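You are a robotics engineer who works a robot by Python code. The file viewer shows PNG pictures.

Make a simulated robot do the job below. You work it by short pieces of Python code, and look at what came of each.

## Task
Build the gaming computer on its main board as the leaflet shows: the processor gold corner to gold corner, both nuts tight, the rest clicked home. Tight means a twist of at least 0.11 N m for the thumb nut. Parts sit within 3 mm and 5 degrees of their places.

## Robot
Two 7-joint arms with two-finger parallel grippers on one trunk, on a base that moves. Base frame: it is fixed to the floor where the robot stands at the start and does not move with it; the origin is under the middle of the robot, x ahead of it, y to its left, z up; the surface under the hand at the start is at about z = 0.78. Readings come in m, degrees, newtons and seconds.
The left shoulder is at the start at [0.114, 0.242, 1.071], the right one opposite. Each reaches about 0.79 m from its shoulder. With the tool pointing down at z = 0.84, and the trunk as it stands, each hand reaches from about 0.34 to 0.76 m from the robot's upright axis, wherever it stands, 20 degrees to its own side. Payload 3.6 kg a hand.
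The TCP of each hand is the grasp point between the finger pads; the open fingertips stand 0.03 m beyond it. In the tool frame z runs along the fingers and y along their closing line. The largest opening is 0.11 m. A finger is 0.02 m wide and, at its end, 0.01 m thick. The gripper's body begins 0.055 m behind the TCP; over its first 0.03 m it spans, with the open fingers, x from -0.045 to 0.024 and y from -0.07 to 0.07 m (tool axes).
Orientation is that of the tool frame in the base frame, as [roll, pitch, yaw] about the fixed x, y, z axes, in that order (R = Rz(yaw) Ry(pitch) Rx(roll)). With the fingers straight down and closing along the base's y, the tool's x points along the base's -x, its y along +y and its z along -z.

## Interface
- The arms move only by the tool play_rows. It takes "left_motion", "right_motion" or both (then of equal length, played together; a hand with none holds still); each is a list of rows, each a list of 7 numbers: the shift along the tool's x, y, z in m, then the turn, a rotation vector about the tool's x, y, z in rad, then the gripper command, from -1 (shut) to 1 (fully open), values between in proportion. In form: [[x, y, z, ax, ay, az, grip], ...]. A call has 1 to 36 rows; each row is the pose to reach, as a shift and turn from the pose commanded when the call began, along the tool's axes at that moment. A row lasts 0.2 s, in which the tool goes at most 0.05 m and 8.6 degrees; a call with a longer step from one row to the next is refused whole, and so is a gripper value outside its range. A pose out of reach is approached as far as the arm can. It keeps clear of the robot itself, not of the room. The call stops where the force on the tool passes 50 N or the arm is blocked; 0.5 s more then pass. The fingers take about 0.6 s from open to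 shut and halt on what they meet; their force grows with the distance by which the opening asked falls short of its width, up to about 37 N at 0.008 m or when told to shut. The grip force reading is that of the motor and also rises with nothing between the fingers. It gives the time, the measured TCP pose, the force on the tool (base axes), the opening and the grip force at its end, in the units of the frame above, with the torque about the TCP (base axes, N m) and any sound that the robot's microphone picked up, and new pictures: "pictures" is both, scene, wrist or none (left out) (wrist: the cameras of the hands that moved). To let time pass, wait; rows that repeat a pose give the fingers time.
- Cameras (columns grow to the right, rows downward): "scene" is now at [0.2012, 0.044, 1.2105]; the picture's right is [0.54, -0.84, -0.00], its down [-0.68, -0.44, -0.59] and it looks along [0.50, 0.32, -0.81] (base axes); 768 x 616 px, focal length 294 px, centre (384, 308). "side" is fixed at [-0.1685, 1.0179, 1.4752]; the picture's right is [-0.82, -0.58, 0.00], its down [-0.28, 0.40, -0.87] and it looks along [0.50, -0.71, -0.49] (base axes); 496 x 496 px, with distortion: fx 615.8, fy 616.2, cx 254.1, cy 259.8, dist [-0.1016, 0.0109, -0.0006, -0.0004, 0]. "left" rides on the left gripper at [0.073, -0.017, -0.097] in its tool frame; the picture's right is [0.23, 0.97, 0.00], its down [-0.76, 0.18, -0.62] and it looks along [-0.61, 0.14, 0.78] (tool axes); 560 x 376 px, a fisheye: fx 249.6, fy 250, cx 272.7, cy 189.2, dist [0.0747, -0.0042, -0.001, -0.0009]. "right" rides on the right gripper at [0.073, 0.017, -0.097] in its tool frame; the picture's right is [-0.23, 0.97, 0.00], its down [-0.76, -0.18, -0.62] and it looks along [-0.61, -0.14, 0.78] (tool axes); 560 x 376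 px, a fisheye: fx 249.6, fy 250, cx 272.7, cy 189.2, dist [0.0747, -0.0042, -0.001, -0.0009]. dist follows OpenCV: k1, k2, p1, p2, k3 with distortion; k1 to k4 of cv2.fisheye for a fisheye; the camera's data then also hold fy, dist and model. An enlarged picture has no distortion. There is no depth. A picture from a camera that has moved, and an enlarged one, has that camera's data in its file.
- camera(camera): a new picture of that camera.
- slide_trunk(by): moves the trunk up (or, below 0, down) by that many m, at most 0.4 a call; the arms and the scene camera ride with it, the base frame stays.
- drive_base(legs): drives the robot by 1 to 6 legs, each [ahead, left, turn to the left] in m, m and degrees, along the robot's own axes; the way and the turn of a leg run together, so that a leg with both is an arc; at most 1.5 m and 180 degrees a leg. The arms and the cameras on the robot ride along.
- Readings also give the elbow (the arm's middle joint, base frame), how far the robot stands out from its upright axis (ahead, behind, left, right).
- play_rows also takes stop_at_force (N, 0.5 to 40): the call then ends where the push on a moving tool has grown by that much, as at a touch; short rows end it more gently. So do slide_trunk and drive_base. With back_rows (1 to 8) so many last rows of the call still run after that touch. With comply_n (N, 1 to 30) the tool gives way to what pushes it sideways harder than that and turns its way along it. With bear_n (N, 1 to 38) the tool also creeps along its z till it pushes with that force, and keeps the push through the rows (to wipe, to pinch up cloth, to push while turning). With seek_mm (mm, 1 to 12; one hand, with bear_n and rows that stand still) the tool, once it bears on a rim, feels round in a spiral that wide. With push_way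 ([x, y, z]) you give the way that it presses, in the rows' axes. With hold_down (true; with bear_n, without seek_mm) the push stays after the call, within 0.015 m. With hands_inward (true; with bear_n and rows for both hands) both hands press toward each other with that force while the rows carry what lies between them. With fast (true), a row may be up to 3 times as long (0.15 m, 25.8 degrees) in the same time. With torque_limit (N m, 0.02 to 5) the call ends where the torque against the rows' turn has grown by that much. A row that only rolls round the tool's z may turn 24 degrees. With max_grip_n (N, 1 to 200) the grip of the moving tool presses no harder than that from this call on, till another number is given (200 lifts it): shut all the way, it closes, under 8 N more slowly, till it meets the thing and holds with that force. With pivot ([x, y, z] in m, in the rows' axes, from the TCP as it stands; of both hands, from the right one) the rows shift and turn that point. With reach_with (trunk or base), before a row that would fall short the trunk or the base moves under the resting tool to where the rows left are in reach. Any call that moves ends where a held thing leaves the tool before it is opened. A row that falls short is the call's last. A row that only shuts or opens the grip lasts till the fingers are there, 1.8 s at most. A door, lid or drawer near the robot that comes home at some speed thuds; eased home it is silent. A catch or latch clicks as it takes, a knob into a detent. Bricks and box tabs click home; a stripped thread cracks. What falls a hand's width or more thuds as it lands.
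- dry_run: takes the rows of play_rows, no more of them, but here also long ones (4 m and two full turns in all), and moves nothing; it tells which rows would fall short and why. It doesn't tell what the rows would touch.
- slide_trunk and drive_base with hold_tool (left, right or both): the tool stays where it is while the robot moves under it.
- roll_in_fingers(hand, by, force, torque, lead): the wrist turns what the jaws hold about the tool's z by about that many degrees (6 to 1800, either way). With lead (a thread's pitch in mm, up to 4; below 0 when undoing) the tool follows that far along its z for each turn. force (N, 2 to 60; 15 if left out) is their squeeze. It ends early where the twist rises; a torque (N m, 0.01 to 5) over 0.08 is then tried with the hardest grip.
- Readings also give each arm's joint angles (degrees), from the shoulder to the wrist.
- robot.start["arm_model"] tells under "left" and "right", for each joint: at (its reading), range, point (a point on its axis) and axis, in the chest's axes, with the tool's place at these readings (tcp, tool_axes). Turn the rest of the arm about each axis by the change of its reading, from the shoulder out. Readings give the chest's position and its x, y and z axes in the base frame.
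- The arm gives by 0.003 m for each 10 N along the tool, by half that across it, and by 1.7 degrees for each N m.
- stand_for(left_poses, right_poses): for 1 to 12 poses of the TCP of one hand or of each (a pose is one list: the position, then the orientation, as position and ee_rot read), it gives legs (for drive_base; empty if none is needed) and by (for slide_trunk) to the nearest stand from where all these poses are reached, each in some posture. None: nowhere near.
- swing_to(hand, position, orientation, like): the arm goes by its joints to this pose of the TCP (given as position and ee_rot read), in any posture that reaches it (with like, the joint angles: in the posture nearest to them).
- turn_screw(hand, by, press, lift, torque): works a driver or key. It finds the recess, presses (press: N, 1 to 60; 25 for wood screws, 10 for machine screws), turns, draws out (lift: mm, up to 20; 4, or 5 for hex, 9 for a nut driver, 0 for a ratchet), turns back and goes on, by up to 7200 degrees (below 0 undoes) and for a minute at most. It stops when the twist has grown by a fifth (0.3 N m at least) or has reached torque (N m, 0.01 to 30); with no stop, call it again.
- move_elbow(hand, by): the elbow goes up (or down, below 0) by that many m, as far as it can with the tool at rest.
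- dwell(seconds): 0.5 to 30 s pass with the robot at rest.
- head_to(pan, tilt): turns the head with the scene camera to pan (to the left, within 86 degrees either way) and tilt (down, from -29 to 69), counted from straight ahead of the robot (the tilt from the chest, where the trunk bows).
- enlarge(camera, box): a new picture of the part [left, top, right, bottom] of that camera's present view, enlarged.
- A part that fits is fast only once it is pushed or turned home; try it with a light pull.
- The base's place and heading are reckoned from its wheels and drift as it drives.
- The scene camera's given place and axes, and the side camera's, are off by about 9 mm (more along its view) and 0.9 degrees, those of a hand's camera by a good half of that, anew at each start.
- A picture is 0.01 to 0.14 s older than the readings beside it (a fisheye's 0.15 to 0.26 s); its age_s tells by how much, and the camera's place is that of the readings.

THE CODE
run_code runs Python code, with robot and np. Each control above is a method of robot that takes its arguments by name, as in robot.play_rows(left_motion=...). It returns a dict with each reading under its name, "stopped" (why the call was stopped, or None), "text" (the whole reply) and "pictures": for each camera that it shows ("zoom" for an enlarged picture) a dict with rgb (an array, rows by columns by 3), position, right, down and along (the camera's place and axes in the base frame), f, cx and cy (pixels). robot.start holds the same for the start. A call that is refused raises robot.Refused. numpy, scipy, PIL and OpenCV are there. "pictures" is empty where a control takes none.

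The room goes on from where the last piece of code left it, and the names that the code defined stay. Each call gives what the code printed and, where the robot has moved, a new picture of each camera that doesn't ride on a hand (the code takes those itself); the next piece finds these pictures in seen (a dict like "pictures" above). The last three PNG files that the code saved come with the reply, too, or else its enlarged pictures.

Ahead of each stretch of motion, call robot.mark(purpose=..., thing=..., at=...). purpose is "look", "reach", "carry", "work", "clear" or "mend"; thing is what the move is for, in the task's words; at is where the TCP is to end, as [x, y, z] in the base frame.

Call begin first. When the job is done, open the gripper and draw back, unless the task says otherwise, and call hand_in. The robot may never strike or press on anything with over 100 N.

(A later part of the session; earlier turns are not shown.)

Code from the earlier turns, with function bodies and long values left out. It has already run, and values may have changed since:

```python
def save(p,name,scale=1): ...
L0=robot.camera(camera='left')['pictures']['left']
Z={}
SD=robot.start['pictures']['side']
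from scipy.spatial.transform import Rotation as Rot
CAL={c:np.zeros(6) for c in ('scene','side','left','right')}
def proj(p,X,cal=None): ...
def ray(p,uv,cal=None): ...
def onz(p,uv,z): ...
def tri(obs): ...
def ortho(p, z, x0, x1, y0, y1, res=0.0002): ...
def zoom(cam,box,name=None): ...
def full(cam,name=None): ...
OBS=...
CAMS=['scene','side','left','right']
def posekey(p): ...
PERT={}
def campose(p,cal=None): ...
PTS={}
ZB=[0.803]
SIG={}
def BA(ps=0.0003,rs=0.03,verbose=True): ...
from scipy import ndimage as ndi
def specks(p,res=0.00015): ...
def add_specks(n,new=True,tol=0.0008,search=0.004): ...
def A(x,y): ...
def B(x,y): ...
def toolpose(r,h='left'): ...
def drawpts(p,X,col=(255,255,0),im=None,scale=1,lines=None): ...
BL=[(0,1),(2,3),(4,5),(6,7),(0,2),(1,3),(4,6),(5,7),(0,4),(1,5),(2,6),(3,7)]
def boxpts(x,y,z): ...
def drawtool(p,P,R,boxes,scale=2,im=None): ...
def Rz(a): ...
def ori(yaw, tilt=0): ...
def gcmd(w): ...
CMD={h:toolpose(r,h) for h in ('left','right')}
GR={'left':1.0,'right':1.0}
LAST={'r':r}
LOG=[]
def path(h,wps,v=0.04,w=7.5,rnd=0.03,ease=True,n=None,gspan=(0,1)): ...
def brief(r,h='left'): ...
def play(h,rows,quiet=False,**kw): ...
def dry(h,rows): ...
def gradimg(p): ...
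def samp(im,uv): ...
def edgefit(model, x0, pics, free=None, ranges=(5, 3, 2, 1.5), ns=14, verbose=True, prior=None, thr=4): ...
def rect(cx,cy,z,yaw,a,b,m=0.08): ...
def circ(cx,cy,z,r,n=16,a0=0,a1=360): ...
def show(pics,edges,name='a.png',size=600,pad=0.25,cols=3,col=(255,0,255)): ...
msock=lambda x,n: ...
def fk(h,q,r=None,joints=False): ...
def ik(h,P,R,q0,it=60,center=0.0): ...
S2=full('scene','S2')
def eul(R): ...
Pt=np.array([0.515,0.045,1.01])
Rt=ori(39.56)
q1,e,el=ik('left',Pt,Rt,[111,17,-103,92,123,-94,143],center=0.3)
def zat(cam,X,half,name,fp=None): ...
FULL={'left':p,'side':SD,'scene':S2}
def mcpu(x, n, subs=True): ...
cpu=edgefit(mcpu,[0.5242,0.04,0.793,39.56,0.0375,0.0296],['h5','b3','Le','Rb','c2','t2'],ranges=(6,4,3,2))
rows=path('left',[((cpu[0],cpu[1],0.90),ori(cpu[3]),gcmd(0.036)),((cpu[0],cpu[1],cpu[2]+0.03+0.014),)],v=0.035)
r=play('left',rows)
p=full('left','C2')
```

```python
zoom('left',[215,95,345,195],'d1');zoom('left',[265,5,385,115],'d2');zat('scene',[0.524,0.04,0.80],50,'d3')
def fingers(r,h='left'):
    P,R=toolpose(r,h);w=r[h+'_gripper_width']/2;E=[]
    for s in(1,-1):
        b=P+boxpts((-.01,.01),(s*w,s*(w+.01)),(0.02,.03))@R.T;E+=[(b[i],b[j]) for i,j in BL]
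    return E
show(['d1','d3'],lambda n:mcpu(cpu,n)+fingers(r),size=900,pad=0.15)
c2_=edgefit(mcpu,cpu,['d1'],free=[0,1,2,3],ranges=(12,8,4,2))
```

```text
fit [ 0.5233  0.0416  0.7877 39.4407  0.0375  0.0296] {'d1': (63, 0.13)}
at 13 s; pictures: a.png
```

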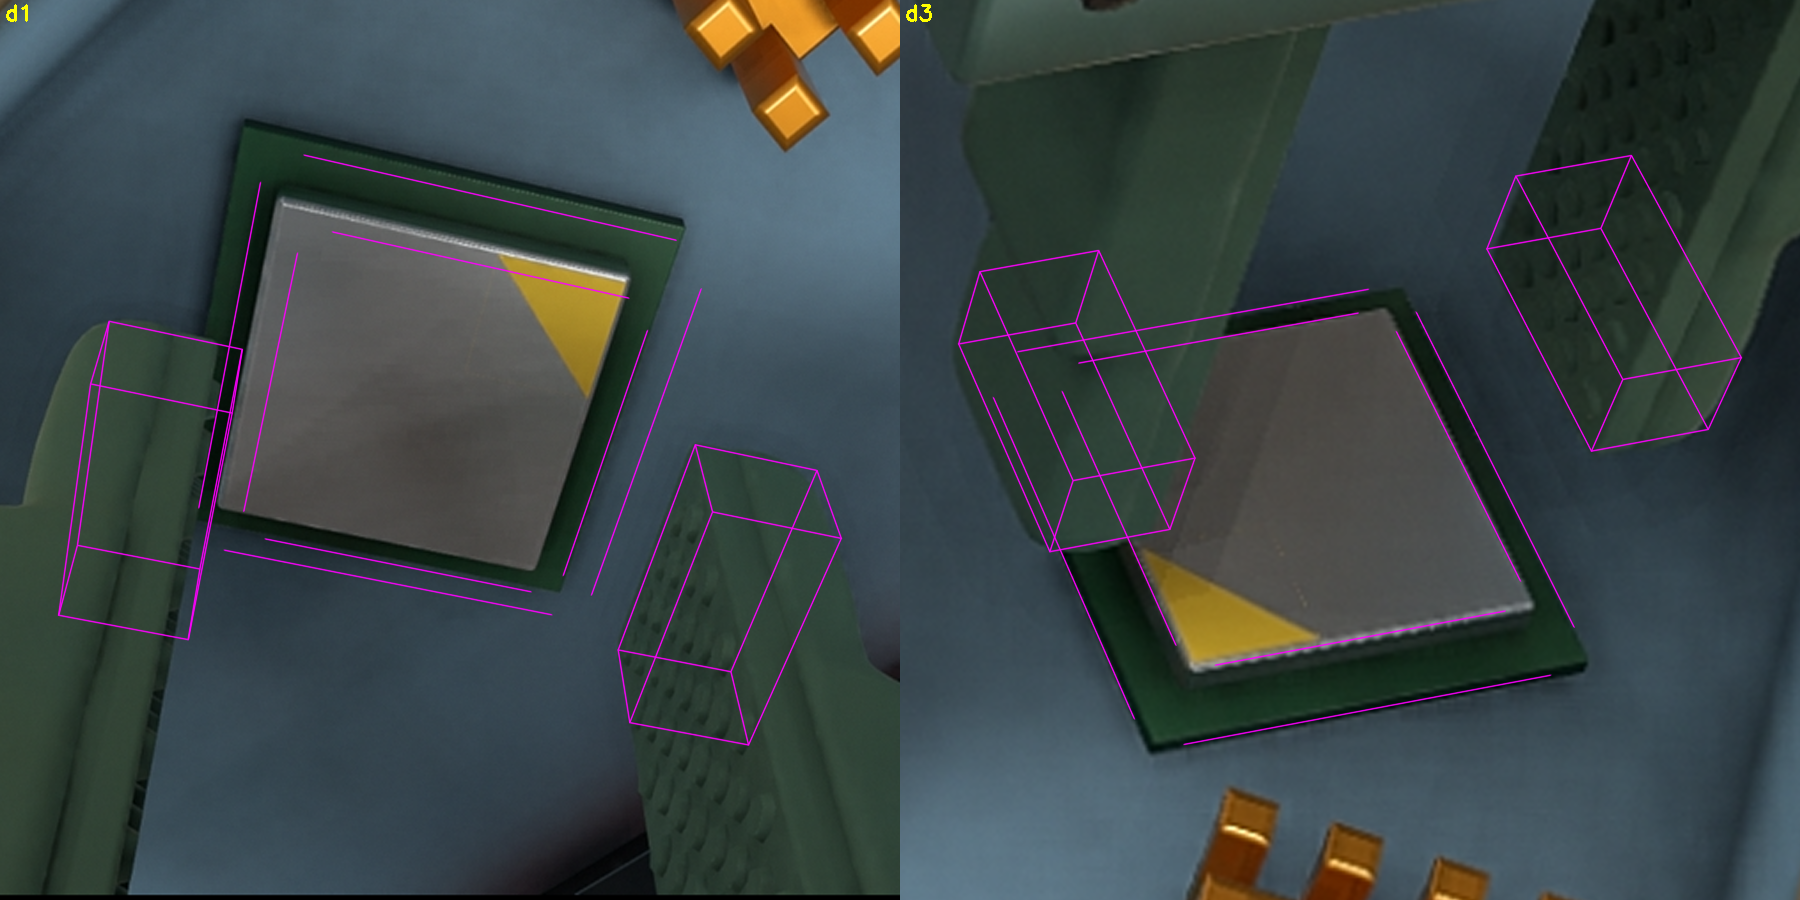

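```python
zoom('left',[385,215,465,275],'d4');zoom('left',[450,215,545,305],'d5')
# corners of the gold triangle and the lid, by single-picture fits
def fit_tri(n,x):
    R=Rz(x[3]);c=np.array([x[0],x[1],x[2]]);im=Z[n]['rgb'].astype(np.float32)
    cen=c+R@np.array([-0.0113,0.0113,0]);res=0.00005;h=0.012
    o=ortho(Z[n],x[2],cen[0]-h,cen[0]+h,cen[1]-h,cen[1]+h,res).astype(np.float32)
    y=(o[...,0]+o[...,1])/2-o[...,2];m=y>0.5*np.percentile(y,98);lab,k=ndi.label(m);big=np.argmax(np.bincount(lab.ravel())[1:])+1
    cy,cx=ndi.center_of_mass(lab==big);X=np.array([cen[0]+h-(cy+.5)*res,cen[1]+h-(cx+.5)*res,x[2]])
    return tuple(proj(Z[n],X)),(lab==big).sum()*res**2*1e6
OBS['cpu_t']={};SIG['cpu_t']=0.5
for n in ['h5','b3','Le','Rb','c2','t2','d1','d3','s5','c3']:
    uv,ar=fit_tri(n,cpu);OBS['cpu_t'][n]=uv;print(n,np.round(uv,1),round(ar,1))
OBS.pop('cpu_g');PTS.pop('cpu_g')
add_specks('d4',search=0.008)
save(np.hstack([Z[k]['rgb'] for k in ('d2','d4','d5')]),'a.png');save(np.hstack([Z[k]['rgb'] for k in ('c2','c5','c7')]),'b.png')
```

```text
h5 [344.3 272.1] 60.3
b3 [549.2 160. ] 59.9
Le [301.4 347.9] 59.3
Rb [215.3 352.1] 62.0
c2 [242.4 384.3] 59.4
t2 [579.1 379.1] 59.9
d1 [346.9 231.8] 57.7
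d3 [358.  362.6] 58.0
s5 [ 75.2 153.5] 59.3
c3 [127.3  81.2] 58.9
d4 no match
at 13 s; pictures: a.png, b.png
```

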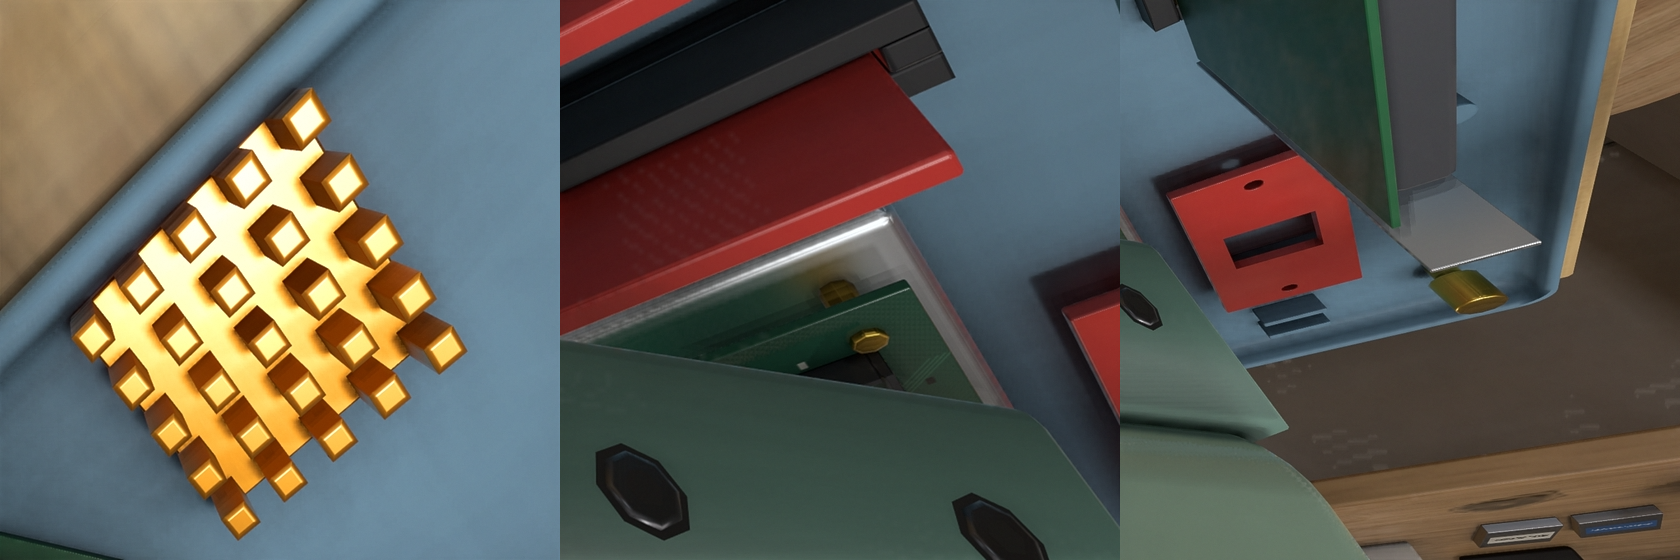

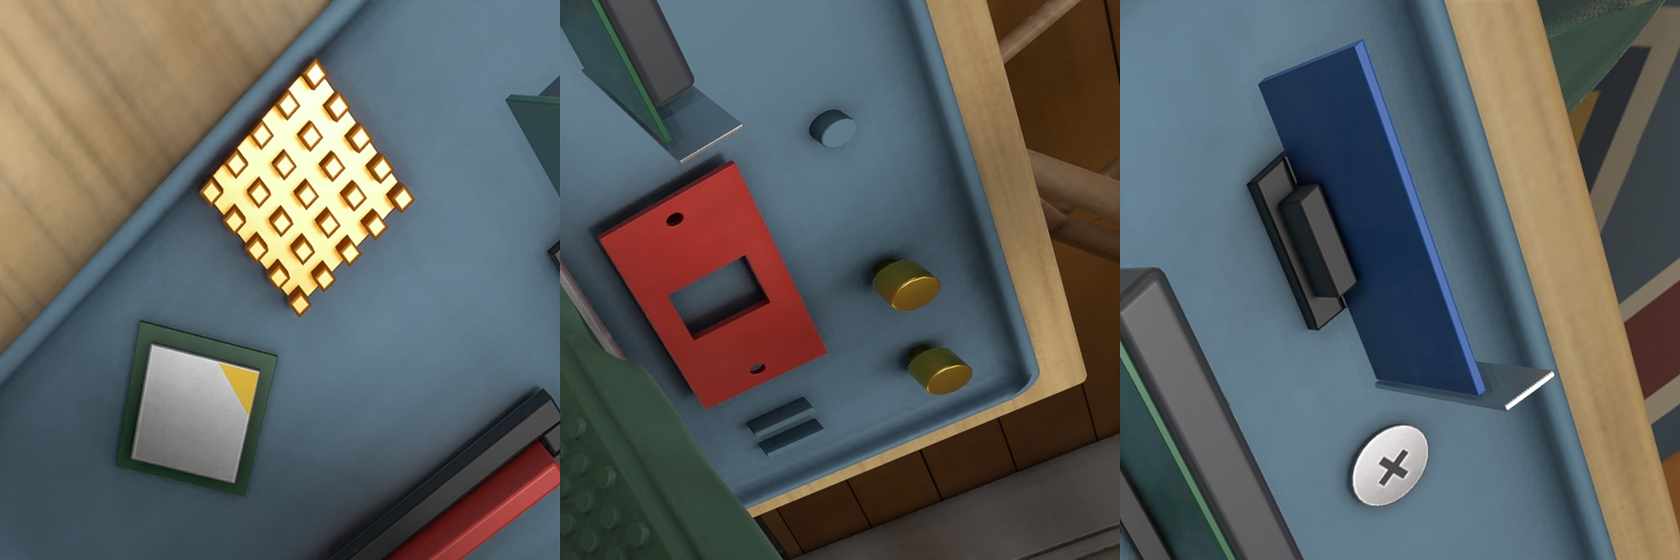

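```python
def addobs(d):
    for k,o in d.items(): OBS.setdefault(k,{}).update(o)
addobs({'g1':{'d4':(310,341),'c1':(441,76),'c3':(481,414)},'ph2':{'c5':(115,218),'d5':(134,185)},'ph1':{'c5':(197,368),'d5':(170,287)},
'hsA':{'c2':(316,73),'d2':(310,114),'h5':(594,459)},'hsB':{'c2':(210,190),'d2':(93,339),'h5':(559,289)},'hsC':{'c2':(299,303),'d2':(240,522),'h5':(380,349)},'hsD':{'c2':(401,198),'d2':(447,351),'h5':(404,527)},
'coin':{'c7':(273,467),'h6':(133,524)},'gpu_br_t1':{'c5':(122,160),'d5':(313,271)},'gpu_br_t2':{'c5':(181,126),'d5':(420,242)},
'pl_fr':{'c5':(39,238),'d5':(47,198)},'pl_fl':{'c5':(147,408),'d5':(106,312)},'pl_nl':{'c5':(267,352),'d5':(242,276)},'pl_nr':{'c5':(175,163)},
'bar_h':{'c6':(454,139),'c3':(76,451)},'wf_br_t1':{'c7':(386,409)},'wf_br_t2':{'c7':(433,374)}})
keys=BA()
for k in keys: print(k[0],k[1:4],np.round(PERT[k][:3]*1000,2),np.round(np.degrees(PERT[k][3:]),3))
```

```text
scene [5.52 4.11 5.43] [1.005 0.424 0.029] sd [0.59 1.2  1.14] [0.028 0.046 0.043]
side [  5.12   1.31 -14.82] [0.664 0.409 0.621] sd [1.36 1.55 1.42] [0.045 0.063 0.05 ]
left [-1.94 -0.12  5.  ] [ 0.427 -0.473 -0.014] sd [0.52 1.19 1.2 ] [0.035 0.045 0.049]
right [-3.5  -0.34 -4.28] [ 0.624 -0.501 -0.285] sd [0.63 0.98 1.47] [0.057 0.058 0.06 ]
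zb 0.80964 sd 1.7
{'b1': (94, 0.18), 'Lb': (93, 0.3), 'Ra': (50, 0.2), 'h3': (80, 0.16), 'Rc': (29, 0.25), 'Ld': (5, 0.91), 'd4': (1, 0.4), 'c1': (55, 0.13), 'c3': (3, 0.55), 's1': (79, 0.26), 'Lc': (21, 0.43), 'h1': (8, 0.51), 'b2': (8, 0.5), 'La': (63, 0.19), 'b4': (24, 0.35), 's2': (3, 0.59), 'c5': (8, 1.01), 'd5': (7, 0.61), 'b3': (7, 0.62), 'c7': (3, 0.75), 'h6': (1, 0.48), 't1': (90, 0.12), 's3': (6, 0.21), 's8': (1, 0.72), 'c6': (1, 0.56), 's4': (4, 0.47), 's5': (6, 0.71), 'Rb': (2, 0.45), 'h5': (5, 0.29), 'Le': (1, 0.09), 'c2': (5, 1.08), 't2': (1, 0.16), 'd1': (1, 0.82), 'd3': (1, 0.12), 'd2': (4, 0.41)}
g1 [0.4697 0.2132 0.8104] [0.41 0.51 1.71]
g2 [0.457  0.4376 0.8106] [0.55 0.63 1.74]
g3 [0.6934 0.2258 0.8111] [0.82 0.57 1.8 ]
tri [0.5871 0.3932 0.8096] [0.56 0.56 1.71]
ph1 [0.4044 0.364  0.7966] [0.49 0.6  1.73]
ph2 [0.4101 0.2638 0.7966] [0.44 0.55 1.72]
coin [0.362  0.1243 0.7889] [0.39 0.54 1.74]
cap_nr [0.6459 0.1042 0.9202] [0.61 0.51 1.71]
cap_fr [0.6699 0.104  0.9202] [0.64 0.53 1.71]
bar_h [0.608  0.1375 0.8014] [0.51 0.5  1.74]
fan_t_nr [0.6246 0.0128 0.8777] [0.67 0.54 1.74]
fan_t_fr [0.7151 0.0228 0.8778] [0.76 0.56 1.74]
fan_b_nl [0.622  0.037  0.7862] [0.66 0.54 1.78]
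fan_b_nr [0.6251 0.0124 0.7859] [0.68 0.55 1.78]
pl_nl [0.3781 0.3721 0.7963] [0.49 0.58 1.72]
pl_fl [0.4296 0.3756 0.7962] [0.5  0.58 1.72]
pl_nr [0.3852 0.2526 0.7962] [0.45 0.56 1.73]
pl_fr [0.4366 0.2553 0.7957] [0.45 0.54 1.72]
gpu_br_t1 [0.4164 0.1846 0.8635] [0.41 0.53 1.69]
gpu_br_t2 [0.399  0.1835 0.8633] [0.41 0.54 1.68]
wf_br_t1 [0.3612 0.1005 0.8512] [0.39 0.55 1.7 ]
wf_br_t2 [0.3516 0.1    0.8511] [0.39 0.55 1.71]
gpu_pcb_tr [0.4238 0.0293 0.8541] [0.42 0.53 1.71]
cpu_t [0.5097 0.0407 0.7914] [0.41 0.48 1.71]
hsA [ 0.4573 -0.0023  0.8018] [0.4  0.51 1.72]
hsB [0.4896 0.0011 0.8017] [0.42 0.51 1.76]
hsC [0.4863 0.0328 0.8023] [0.41 0.5  1.74]
hsD [0.4544 0.0297 0.802 ] [0.4  0.51 1.72]
left (np.float64(0.3544), np.float64(0.3303), np.float64(1.1768)) [ 0.31 -0.84  0.98] [0.04  0.037 0.005]
left (np.float64(0.4686), np.float64(-0.0147), np.float64(1.1085)) [-1.1  -0.1  -0.94] [-0.007 -0.057 -0.028]
left (np.float64(0.4778), np.float64(-0.0219), np.float64(0.9353)) [ 0.76  0.94 -0.02] [-0.029  0.016  0.022]
right (np.float64(0.3353), np.float64(-0.0428), np.float64(1.1835)) [-0.05 -0.   -0.02] [ 0.005 -0.004 -0.002]
scene (np.float64(0.2012), np.float64(0.044), np.float64(1.2105)) [-0.03  0.06 -0.07] [ 0.006 -0.021  0.008]
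scene (np.float64(0.2101), np.float64(0.0408), np.float64(1.2187)) [-0.06 -0.01 -0.07] [ 0.001 -0.005 -0.   ]
scene (np.float64(0.2103), np.float64(0.0407), np.float64(1.2186)) [-0.09 -0.07  0.04] [ 0.006 -0.009 -0.   ]
scene (np.float64(0.2283), np.float64(-0.0255), np.float64(1.24)) [0.1  0.03 0.06] [-0.005  0.016  0.   ]
scene (np.float64(0.2284), np.float64(-0.0252), np.float64(1.24)) [0.11 0.01 0.05] [-0.006  0.021 -0.008]
side (np.float64(-0.1685), np.float64(1.0179), np.float64(1.4752)) [ 0.03  0.01 -0.03] [0.002 0.001 0.002]
at 13 s; pictures: none, as the robot has not moved
```

```python
keys=BA(ps=0.0007,rs=0.08,verbose=False)
for c in CAMS: print(c,CAL[c][:3]*1000,np.degrees(CAL[c][3:]))
print(ZB,np.linalg.norm(PTS['g1']-PTS['g2']),np.linalg.norm(PTS['g1']-PTS['g3']),np.linalg.norm(PTS['ph1']-PTS['ph2']))
for k in keys: print(k[0],np.array(k[1:4]),np.round(PERT[k][:3]*1000,2),np.round(np.degrees(PERT[k][3:]),3))
def handpose(p,r,h='left'):
    # hand pose in the adjusted frame, from its camera's adjusted pose
    o1,R1=campose(p);o0,R0=campose(p,CAL[p['cam']]);P,R=toolpose(r,h);D=R1@R0.T
    return o1+D@(P-o0),D@R
cpu=edgefit(mcpu,[0.5248,0.0395,0.7912,39.5,0.0375,0.0296],['h5','b3','Le','Rb','c2','t2','d1'],ranges=(6,4,3,2))
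Ph,Rh=handpose(Z['d1'],r);print(Ph,toolpose(r)[0],'cpu in tool',Rh.T@(cpu[:3]-Ph))
def fingers(P,R,w):
    E=[]
    for s in(1,-1):
        b=P+boxpts((-.01,.01),(s*w/2,s*(w/2+.01)),(0.02,.03))@R.T;E+=[(b[i],b[j]) for i,j in BL]
    return E
show(['d1','d3'],lambda n:mcpu(cpu,n)+fingers(Ph,Rh,0.0356),size=900,pad=0.15)
```

```text
scene [4.7927 3.1071 4.9534] [0.9955 0.4639 0.0455]
side [  4.514    0.3689 -14.2338] [0.6535 0.4091 0.6279]
left [-1.4888  0.7754  4.2998] [ 0.4033 -0.5128 -0.0084]
right [-2.6077  0.2067 -5.0737] [ 0.5856 -0.5095 -0.2563]
[np.float64(0.8109571700472648)] 0.2244620185696655 0.22383066127575466 0.10024414852175445
left [0.3544 0.3303 1.1768] [ 0.23 -1.17  1.26] [0.028 0.034 0.005]
left [ 0.4686 -0.0147  1.1085] [-1.09  0.14 -1.  ] [ 0.035 -0.063 -0.035]
left [ 0.4778 -0.0219  0.9353] [ 0.74  1.09 -0.13] [-0.039 -0.001  0.03 ]
right [ 0.3353 -0.0428  1.1835] [-0.2   0.02 -0.16] [ 0.034 -0.03  -0.015]
scene [0.2012 0.044  1.2105] [0.18 0.06 0.  ] [ 0.018 -0.028  0.011]
scene [0.2101 0.0408 1.2187] [ 0.01 -0.04  0.02] [ 0.01  -0.001 -0.005]
scene [0.2103 0.0407 1.2186] [-0.05 -0.12  0.04] [ 0.014 -0.007 -0.003]
scene [ 0.2283 -0.0255  1.24  ] [0.   0.04 0.1 ] [-0.027  0.026  0.018]
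scene [ 0.2284 -0.0252  1.24  ] [ 0.    0.16 -0.11] [ 0.006  0.02  -0.021]
side [-0.1685  1.0179  1.4752] [ 0.14  0.01 -0.14] [0.014 0.009 0.013]
fit [ 0.525   0.0397  0.7917 39.4556  0.0377  0.0298] {'h5': (110, 0.34), 'b3': (112, 0.23), 'Le': (99, 0.43), 'Rb': (112, 0.24), 'c2': (104, 0.42), 't2': (112, 0.16), 'd1': (95, 0.72)}
[0.5233 0.0406 0.8388] [0.5234 0.0395 0.838 ] cpu in tool [-0.0007 -0.0017  0.0471]
at 13 s; pictures: a.png
```

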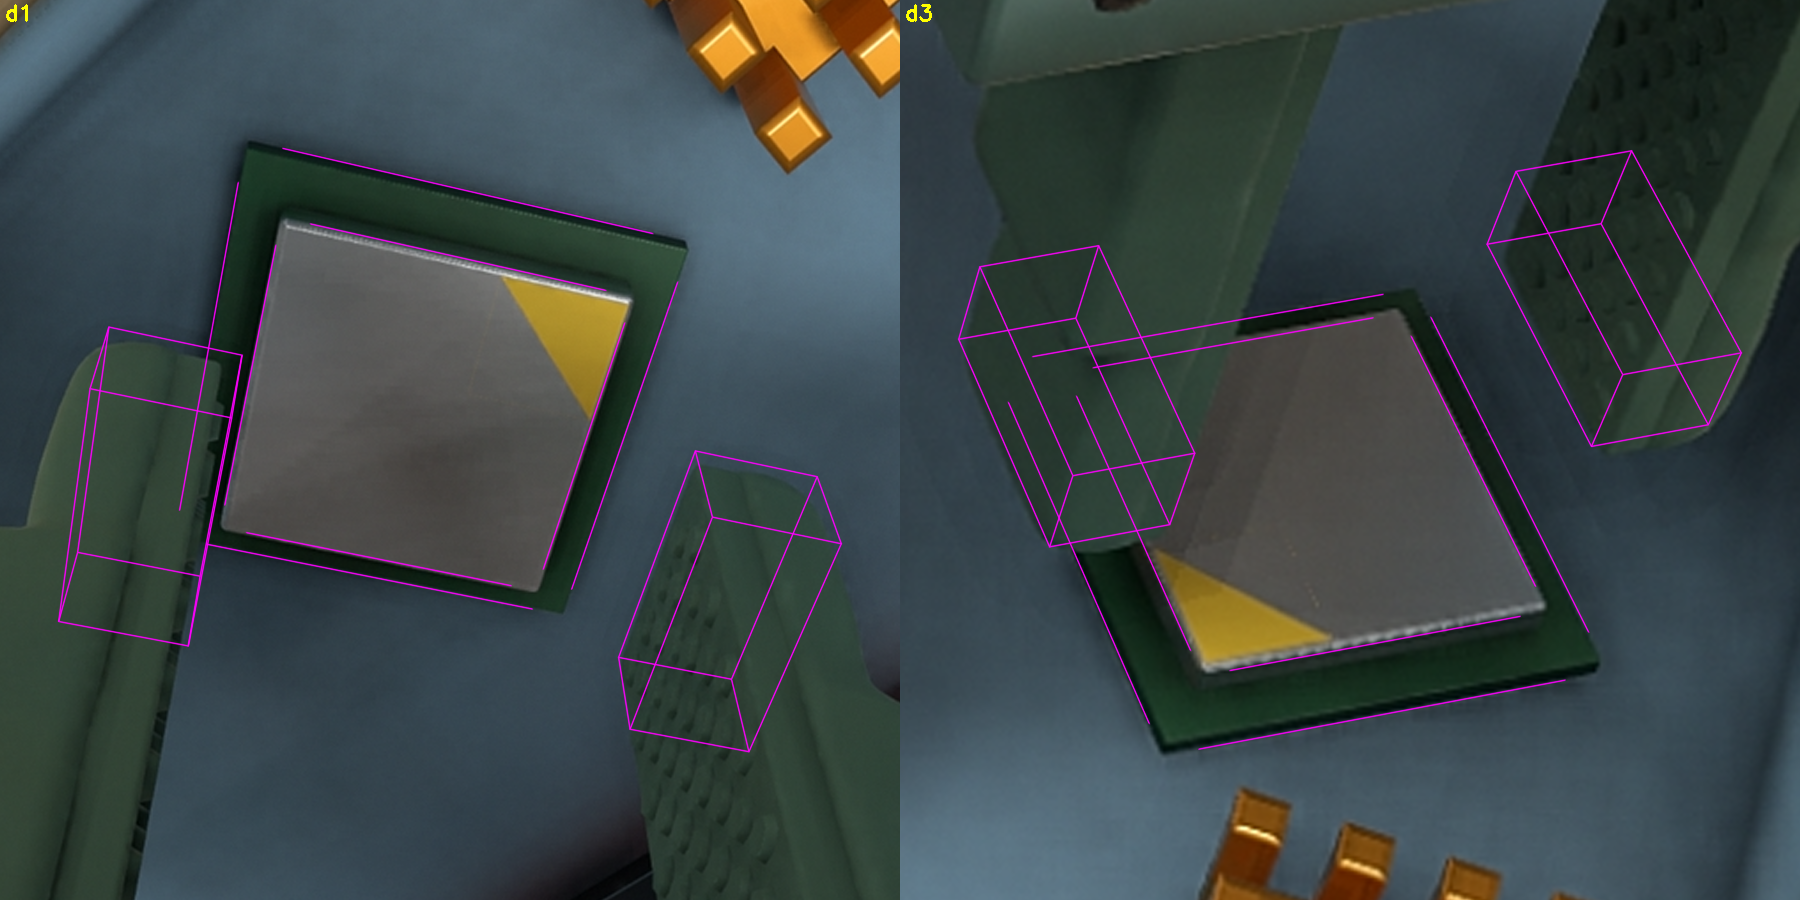

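```python
rows=[[-0.0004,-0.0006,0.005,0,0,0,gcmd(0.0325)],[-0.0007,-0.0011,0.010,0,0,0,gcmd(0.0325)],[-0.0007,-0.0011,0.014,0,0,0,gcmd(0.0325)],[-0.0007,-0.0011,0.0165,0,0,0,gcmd(0.0325)]]
rows+=[[-0.0007,-0.0011,0.0165+0.0008*i,0,0,0,gcmd(0.0325)] for i in range(1,11)]
r=play('left',rows,stop_at_force=2.5)
zoom('left',[215,95,345,195],'e1');zat('scene',[0.524,0.04,0.795],50,'e2');zat('side',[0.524,0.04,0.80],42,'e3')
show(['e1','e2','e3'],lambda n:mcpu(cpu,n)[:4],size=650,pad=0.7)
```

```text
t 14.7 stop: stopped in row 7 (left hand): the force on the tool changed by as much as was asked; the commanded pose now lies on the row's line, as far along as the tool got | pos [0.5263, 0.0397, 0.8233] rot [-179.9, 0.0, -140.4] F [-0.3, 0.3, 0.2] T [-0.02, 0.01, -0.02] w 0.0325 gf 0.0 q [110.8, 15.4, -108.5, 91.6, 120.2, -86.7, 139.5]
    left joints allow a turn about the tool's z of: [340.0, -60.0] / stopped in row 7 (left hand): the force on the tool changed by as much as was asked; the commanded pose now lies on the row's line, as far along as the tool got
    meas-cmd mm [0. 0. 0.] deg [0. 0. 0.]
at 15 s; pictures: scene, side, a.png
```

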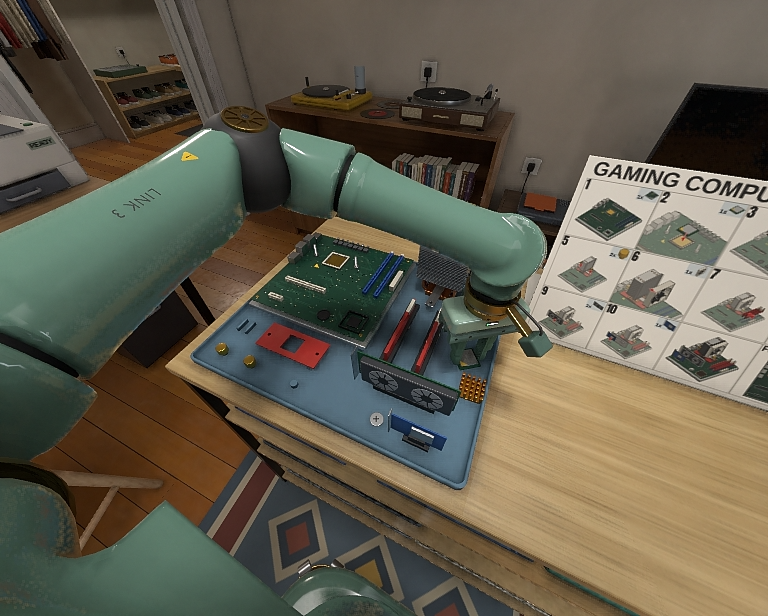

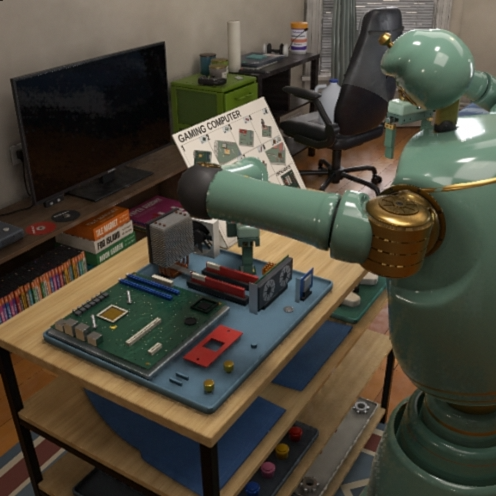

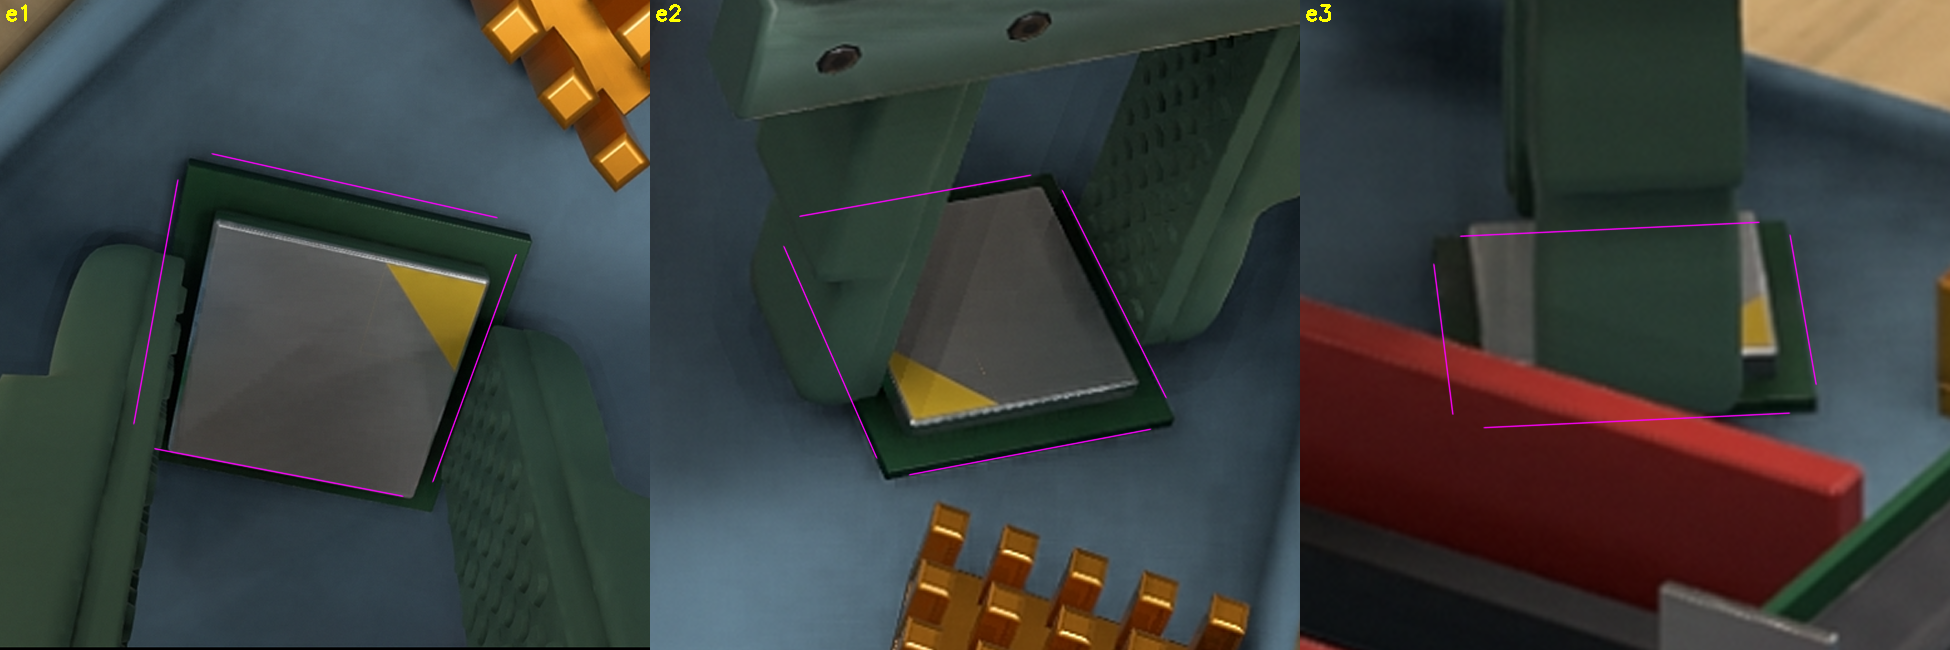

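```python
def mount_from(p,r,h='left'):
    P,R=toolpose(r,h);o,Rc=campose(p,np.zeros(6));return R.T@(o-P),R.T@Rc
ms=[mount_from(L0,robot.start),mount_from(Z['e1'],r),mount_from(Z['d1'],LOG[-2][3])]
for m in ms: print(m[0]*1000,Rot.from_matrix(m[1]).as_euler('xyz',degrees=True))
MT=np.mean([m[0] for m in ms],0);MR=Rot.from_matrix([m[1] for m in ms]).mean().as_matrix()
def handof(p):
    # tool pose that goes with a left-camera picture, in the adjusted frame
    o,Rc=campose(p);c=CAL['left'];Rn=Rc@Rot.from_rotvec(c[3:]).as_matrix().T;on=o-Rn@c[:3]
    R=Rn@MR.T;return on-R@MT,R
for n in('d1','e1'):
    mm=lambda x,n:[e for i,e in enumerate(mcpu(x,n)) if i not in(1,3)]
    x=edgefit(mm,[cpu[0],cpu[1],cpu[2],cpu[3],0.0375,0.0296],[n],free=[0,1,2,3],ranges=(14,8,4,2))
    P,R=handof(Z[n]);print(n,P,'cpu in tool',R.T@(x[:3]-P)*1000)
P,R=handof(Z['e1']);w=0.0325
show(['e1'],lambda n:mcpu(x,n)+fingers(P,R,w),size=1300,pad=0.1)
print(r['text'])
```

```text
[ 71.5332 -18.9752 -97.4   ] [-38.5792  -0.0042  76.8961]
[ 75.9579 -16.3704 -97.3716] [-38.7024   0.1065  76.8657]
[ 74.2732 -18.4128 -97.268 ] [-38.5964   0.1026  76.8092]
fit [ 0.5245  0.0391  0.7936 39.4532  0.0375  0.0296] {'d1': (67, 0.23)}
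d1 [0.5232 0.04   0.8387] cpu in tool [-0.357  -1.5203 45.1613]
fit [ 0.5242  0.0395  0.7957 39.407   0.0375  0.0296] {'e1': (67, 0.19)}
e1 [0.5238 0.0397 0.8234] cpu in tool [-0.1413 -0.4402 27.6774]
time_s: 14.7
left_position: [0.5263, 0.0397, 0.8233]
left_ee_rot: [-179.9, 0.0, -140.4]
left_contact_force: [-0.3, 0.3, 0.2]
left_wrist_torque: [-0.02, 0.01, -0.02]
left_gripper_width: 0.0325
left_grip_force: 0.0
left_joint angles: [110.8, 15.4, -108.5, 91.6, 120.2, -86.7, 139.5]
left_elbow: [0.4227, 0.2971, 1.0904]
right_position: [0.3306, -0.3599, 1.0194]
right_ee_rot: [-180.0, 0.1, 160.2]
right_contact_force: [0.5, 0.0, -0.2]
right_wrist_torque: [0.0, 0.02, -0.02]
right_gripper_width: 0.1101
right_grip_force: 0.0
right_joint angles: [148.8, 88.1, -101.4, 135.6, -121.8, 143.6, -164.9]
right_elbow: [0.147, -0.5542, 1.0906]
left joints allow a turn about the tool's z of: [340.0, -60.0]
trunk travel left (down, up): [-0.189, 0.574]
robot x, y, heading: [-0.0026, -0.0028, -0.1]
stands out: [0.579, 0.271, 0.365, 0.619]
chest position: [0.096, 0.0003, 1.0806]
chest axes: [[0.9643, 0.0, -0.2648], [0.0, 1.0, 0.0002], [0.2648, -0.0002, 0.9643]]
head pan, tilt: [28.0, 48.1]
stopped in row 7 (left hand): the force on the tool changed by as much as was asked; the commanded pose now lies on the row's line, as far along as the tool got
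at 15 s; pictures: a.png
```

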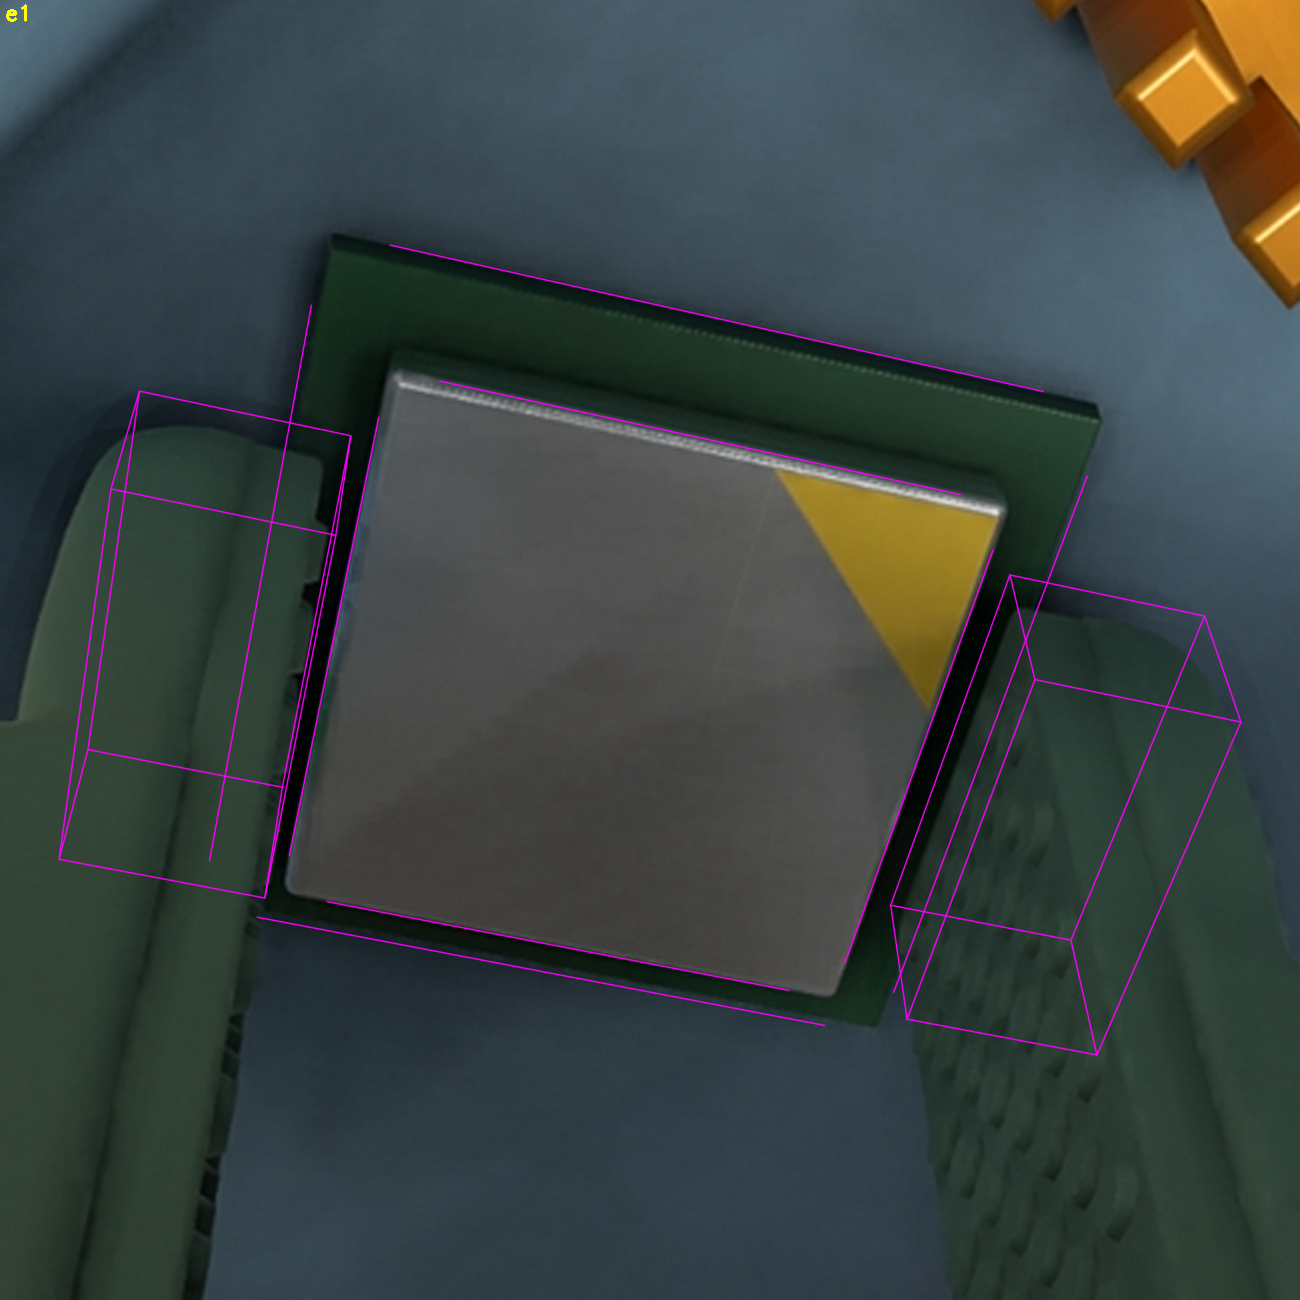

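```python
MT=np.array([0.073,-0.017,-0.097])
def play(h,rows,quiet=False,**kw):
    r=robot.play_rows(**{h+'_motion':rows},**kw);P0,R0=CMD[h];l=rows[-1]
    Pm=toolpose(r,h)[0]
    if any(k in kw for k in ('comply_n','pivot','seek_mm')): CMD[h]=toolpose(r,h)
    elif 'bear_n' in kw:
        R=R0@Rot.from_rotvec(l[3:6]).as_matrix();P=P0+R0@np.array(l[:3]);d=R0@np.array(kw['push_way'],float) if 'push_way' in kw else R[:,2];d=d/np.linalg.norm(d)
        CMD[h]=(P+d*(d@(Pm-P)),R)
    elif r['stopped']:
        pts=np.array([[0]*6]+[x[:6] for x in rows],float);ts=np.linspace(0,len(rows),len(rows)*40+1)
        I=np.array([np.interp(ts,np.arange(len(pts)),pts[:,k]) for k in range(6)]).T
        Rm=Rot.from_matrix(R0.T@toolpose(r,h)[1]).as_rotvec()
        j=np.argmin(np.linalg.norm(P0+I[:,:3]@R0.T-Pm,axis=1)**2+(0.3*np.linalg.norm(I[:,3:]-Rm,axis=1))**2)
        CMD[h]=(P0+R0@I[j,:3],R0@Rot.from_rotvec(I[j,3:]).as_matrix())
    else: CMD[h]=(P0+R0@np.array(l[:3]),R0@Rot.from_rotvec(l[3:6]).as_matrix())
    GR[h]=l[6];LAST['r']=r;LOG.append((h,rows,kw,{k:v for k,v in r.items() if k!='pictures'},CMD[h]))
    if not quiet:
        brief(r,h);P,R=toolpose(r,h);print('    cmd',CMD[h][0],'meas-cmd mm',np.round((P-CMD[h][0])*1000,1),'deg',np.round(np.degrees(Rot.from_matrix(R@CMD[h][1].T).as_rotvec()),2))
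    return r
P_,R_=np.array([0.5238,0.0399,0.8371]),ori(39.5161)
CMD['left']=(P_+R_@np.array([-0.0007,-0.0011,0.0175]),R_)
robot.mark(purpose='reach',thing='processor',at=CMD['left'][0].tolist())
r=play('left',[[0,0,-0.0001,0,0,0,-1]],max_grip_n=15)
zoom('left',[215,95,345,195],'e4')
sock=edgefit(msock,[0.618,0.365,ZB[0]+.0047,3.3,0.044,0.038],['La','b1','h3','s6','t1'],ranges=(6,4,3,2))
```

```text
t 15.4 stop: None | pos [0.5264, 0.0398, 0.8234] rot [-179.9, 0.0, -140.4] F [0.2, 0.0, 0.8] T [0.0, 0.02, 0.02] w 0.0291 gf 13.8 q [110.8, 15.4, -108.4, 91.5, 120.2, -86.7, 139.4]
    left joints allow a turn about the tool's z of: [340.0, -60.0]
    cmd [0.525  0.0395 0.8197] meas-cmd mm [1.4 0.3 3.7] deg [-0.08 -0.06  0.08]
fit [0.6188 0.3644 0.8157 3.2093 0.0442 0.0381] {'La': (112, 0.33), 'b1': (112, 0.45), 'h3': (112, 0.45), 's6': (112, 0.66), 't1': (112, 0.42)}
at 15 s; pictures: scene, side, 092_zoom.png
```

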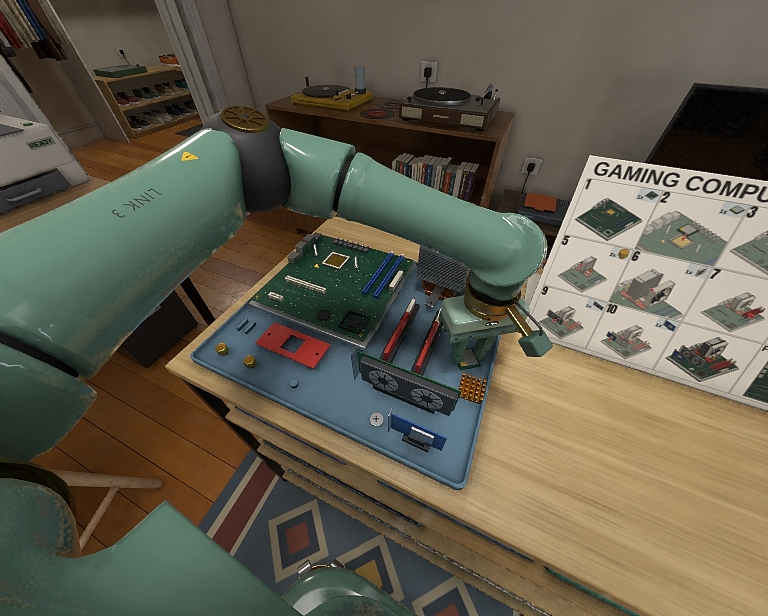

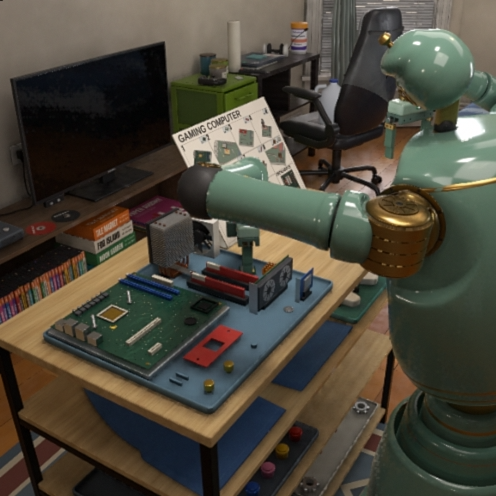

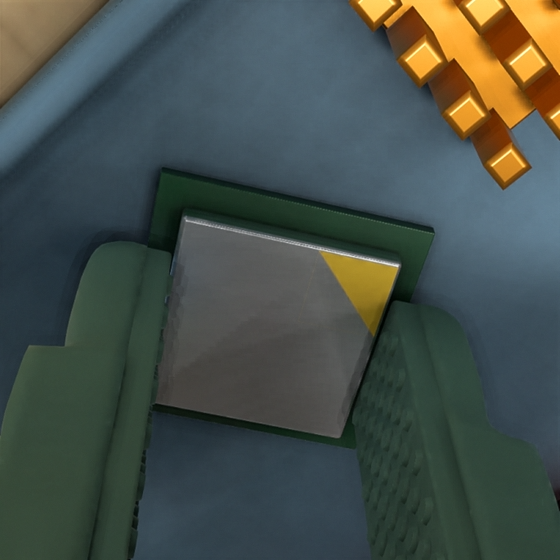

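```python
BY=3.25
P=CMD['left'][0];Pt=np.array([sock[0],sock[1],sock[2]+0.0315+0.007])
robot.mark(purpose='carry',thing='processor',at=[sock[0],sock[1],0.8455])
rows=path('left',[((P[0],P[1],0.90),),((0.555,0.20,0.915),ori(20)),((Pt[0],Pt[1],0.905),ori(BY)),(Pt,)],v=0.035,rnd=0.035)
dry('left',rows);r=play('left',rows)
p=full('left','F1');save(p,'a.png',2)
zoom('left',[215,85,345,205],'f1');zoom('left',[170,0,400,200],'f2');zat('scene',[sock[0],sock[1],0.82],50,'f3');zat('side',[sock[0],sock[1],0.82],42,'f4')
for n in('f1','f2','f3','f4'): add_specks(n,search=0.005)
```

```text
every row is in reach
t 18.3 stop: stopped in row 13 (left hand): the held thing left the tool; the commanded pose is now the measured one | pos [0.589, 0.2875, 0.9164] rot [-179.6, -0.4, -168.9] F [-0.1, 0.0, 0.5] T [0.01, -0.01, -0.02] w 0.0138 gf 0.1 q [114.7, 46.7, -98.6, 86.2, 131.5, -107.5, 84.3]
    left joints allow a turn about the tool's z of: [290.0, -110.0] / stopped in row 13 (left hand): the held thing left the tool; the commanded pose is now the measured one
    cmd [0.5888 0.287  0.9097] meas-cmd mm [0.2 0.5 6.7] deg [-0.47  0.32 -0.03]
f1 21 matched 20 shift mm [-1.98 -0.6 ]
f2 60 matched 60 shift mm [-2.   -0.65]
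f3 71 matched 71 shift mm [0.11 0.32]
f4 47 matched 46 shift mm [-0.23  0.05]
at 19 s; pictures: scene, side, a.png
```

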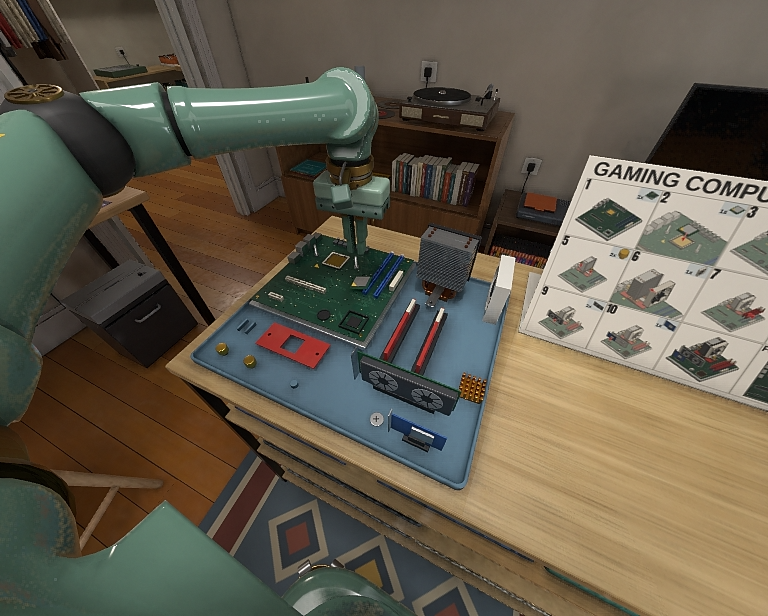

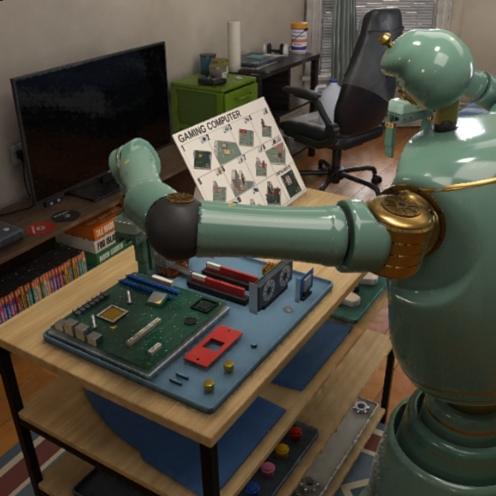

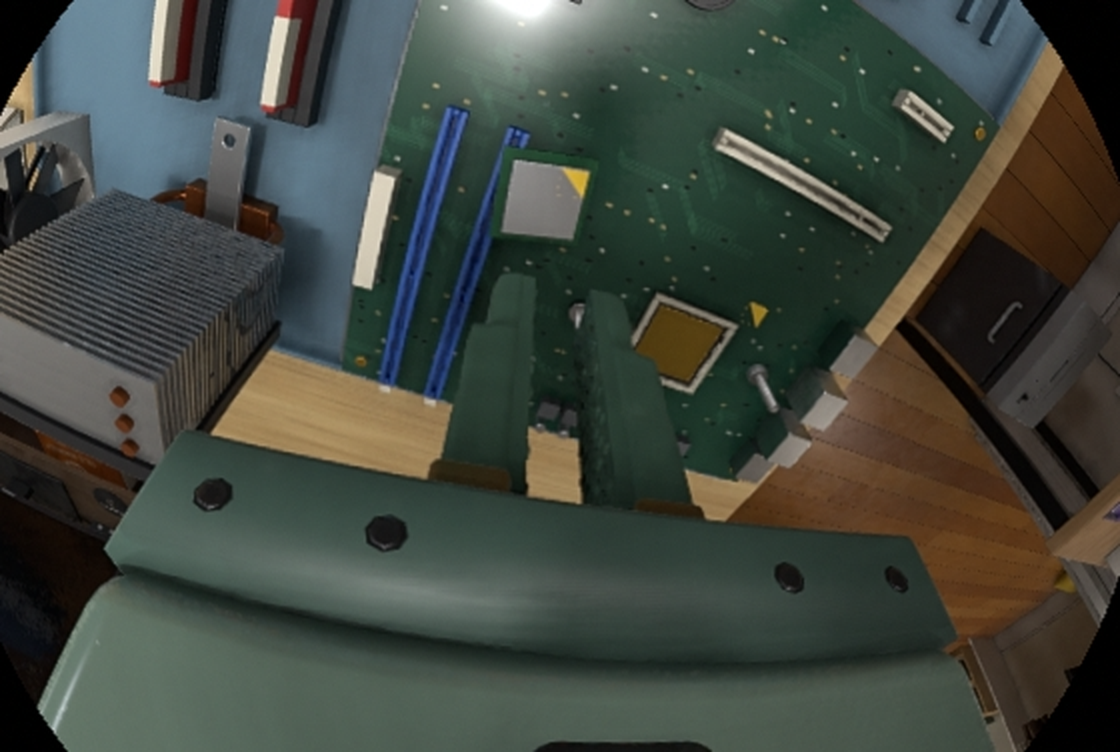

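```python
zoom('left',[225,50,320,145],'f5');zat('scene',[0.575,0.28,0.82],50,'f6');zat('side',[0.575,0.28,0.82],42,'f7');zoom('left',[225,120,335,230],'f8')
for n in('f5','f6','f7'): add_specks(n,search=0.005)
keys=BA(ps=0.001,rs=0.08,verbose=False)
for c in CAMS: print(c,CAL[c][:3]*1000,np.degrees(CAL[c][3:]))
print(ZB,np.linalg.norm(PTS['g1']-PTS['g2']),np.linalg.norm(PTS['g1']-PTS['g3']),np.linalg.norm(PTS['ph1']-PTS['ph2']))
save(Z['f5'],'a.png',2);save(Z['f6'],'b.png',2);save(Z['f7'],'c.png',2)
```

```text
f5 8 matched 5 shift mm [-2.2  -0.22]
f6 75 matched 74 shift mm [0.11 0.32]
f7 51 matched 51 shift mm [-0.1  0. ]
scene [4.5612 2.5457 4.9363] [0.9776 0.483  0.0425]
side [  3.949    0.422  -11.8415] [0.6883 0.4365 0.6172]
left [-1.1528  0.5142  4.3948] [ 0.4477 -0.558   0.0019]
right [-2.1633  0.4383 -5.1672] [ 0.5938 -0.5248 -0.26  ]
[np.float64(0.8118631097026446)] 0.22403670317232516 0.22344642371585846 0.10007943123482631
at 19 s; pictures: a.png, b.png, c.png
```

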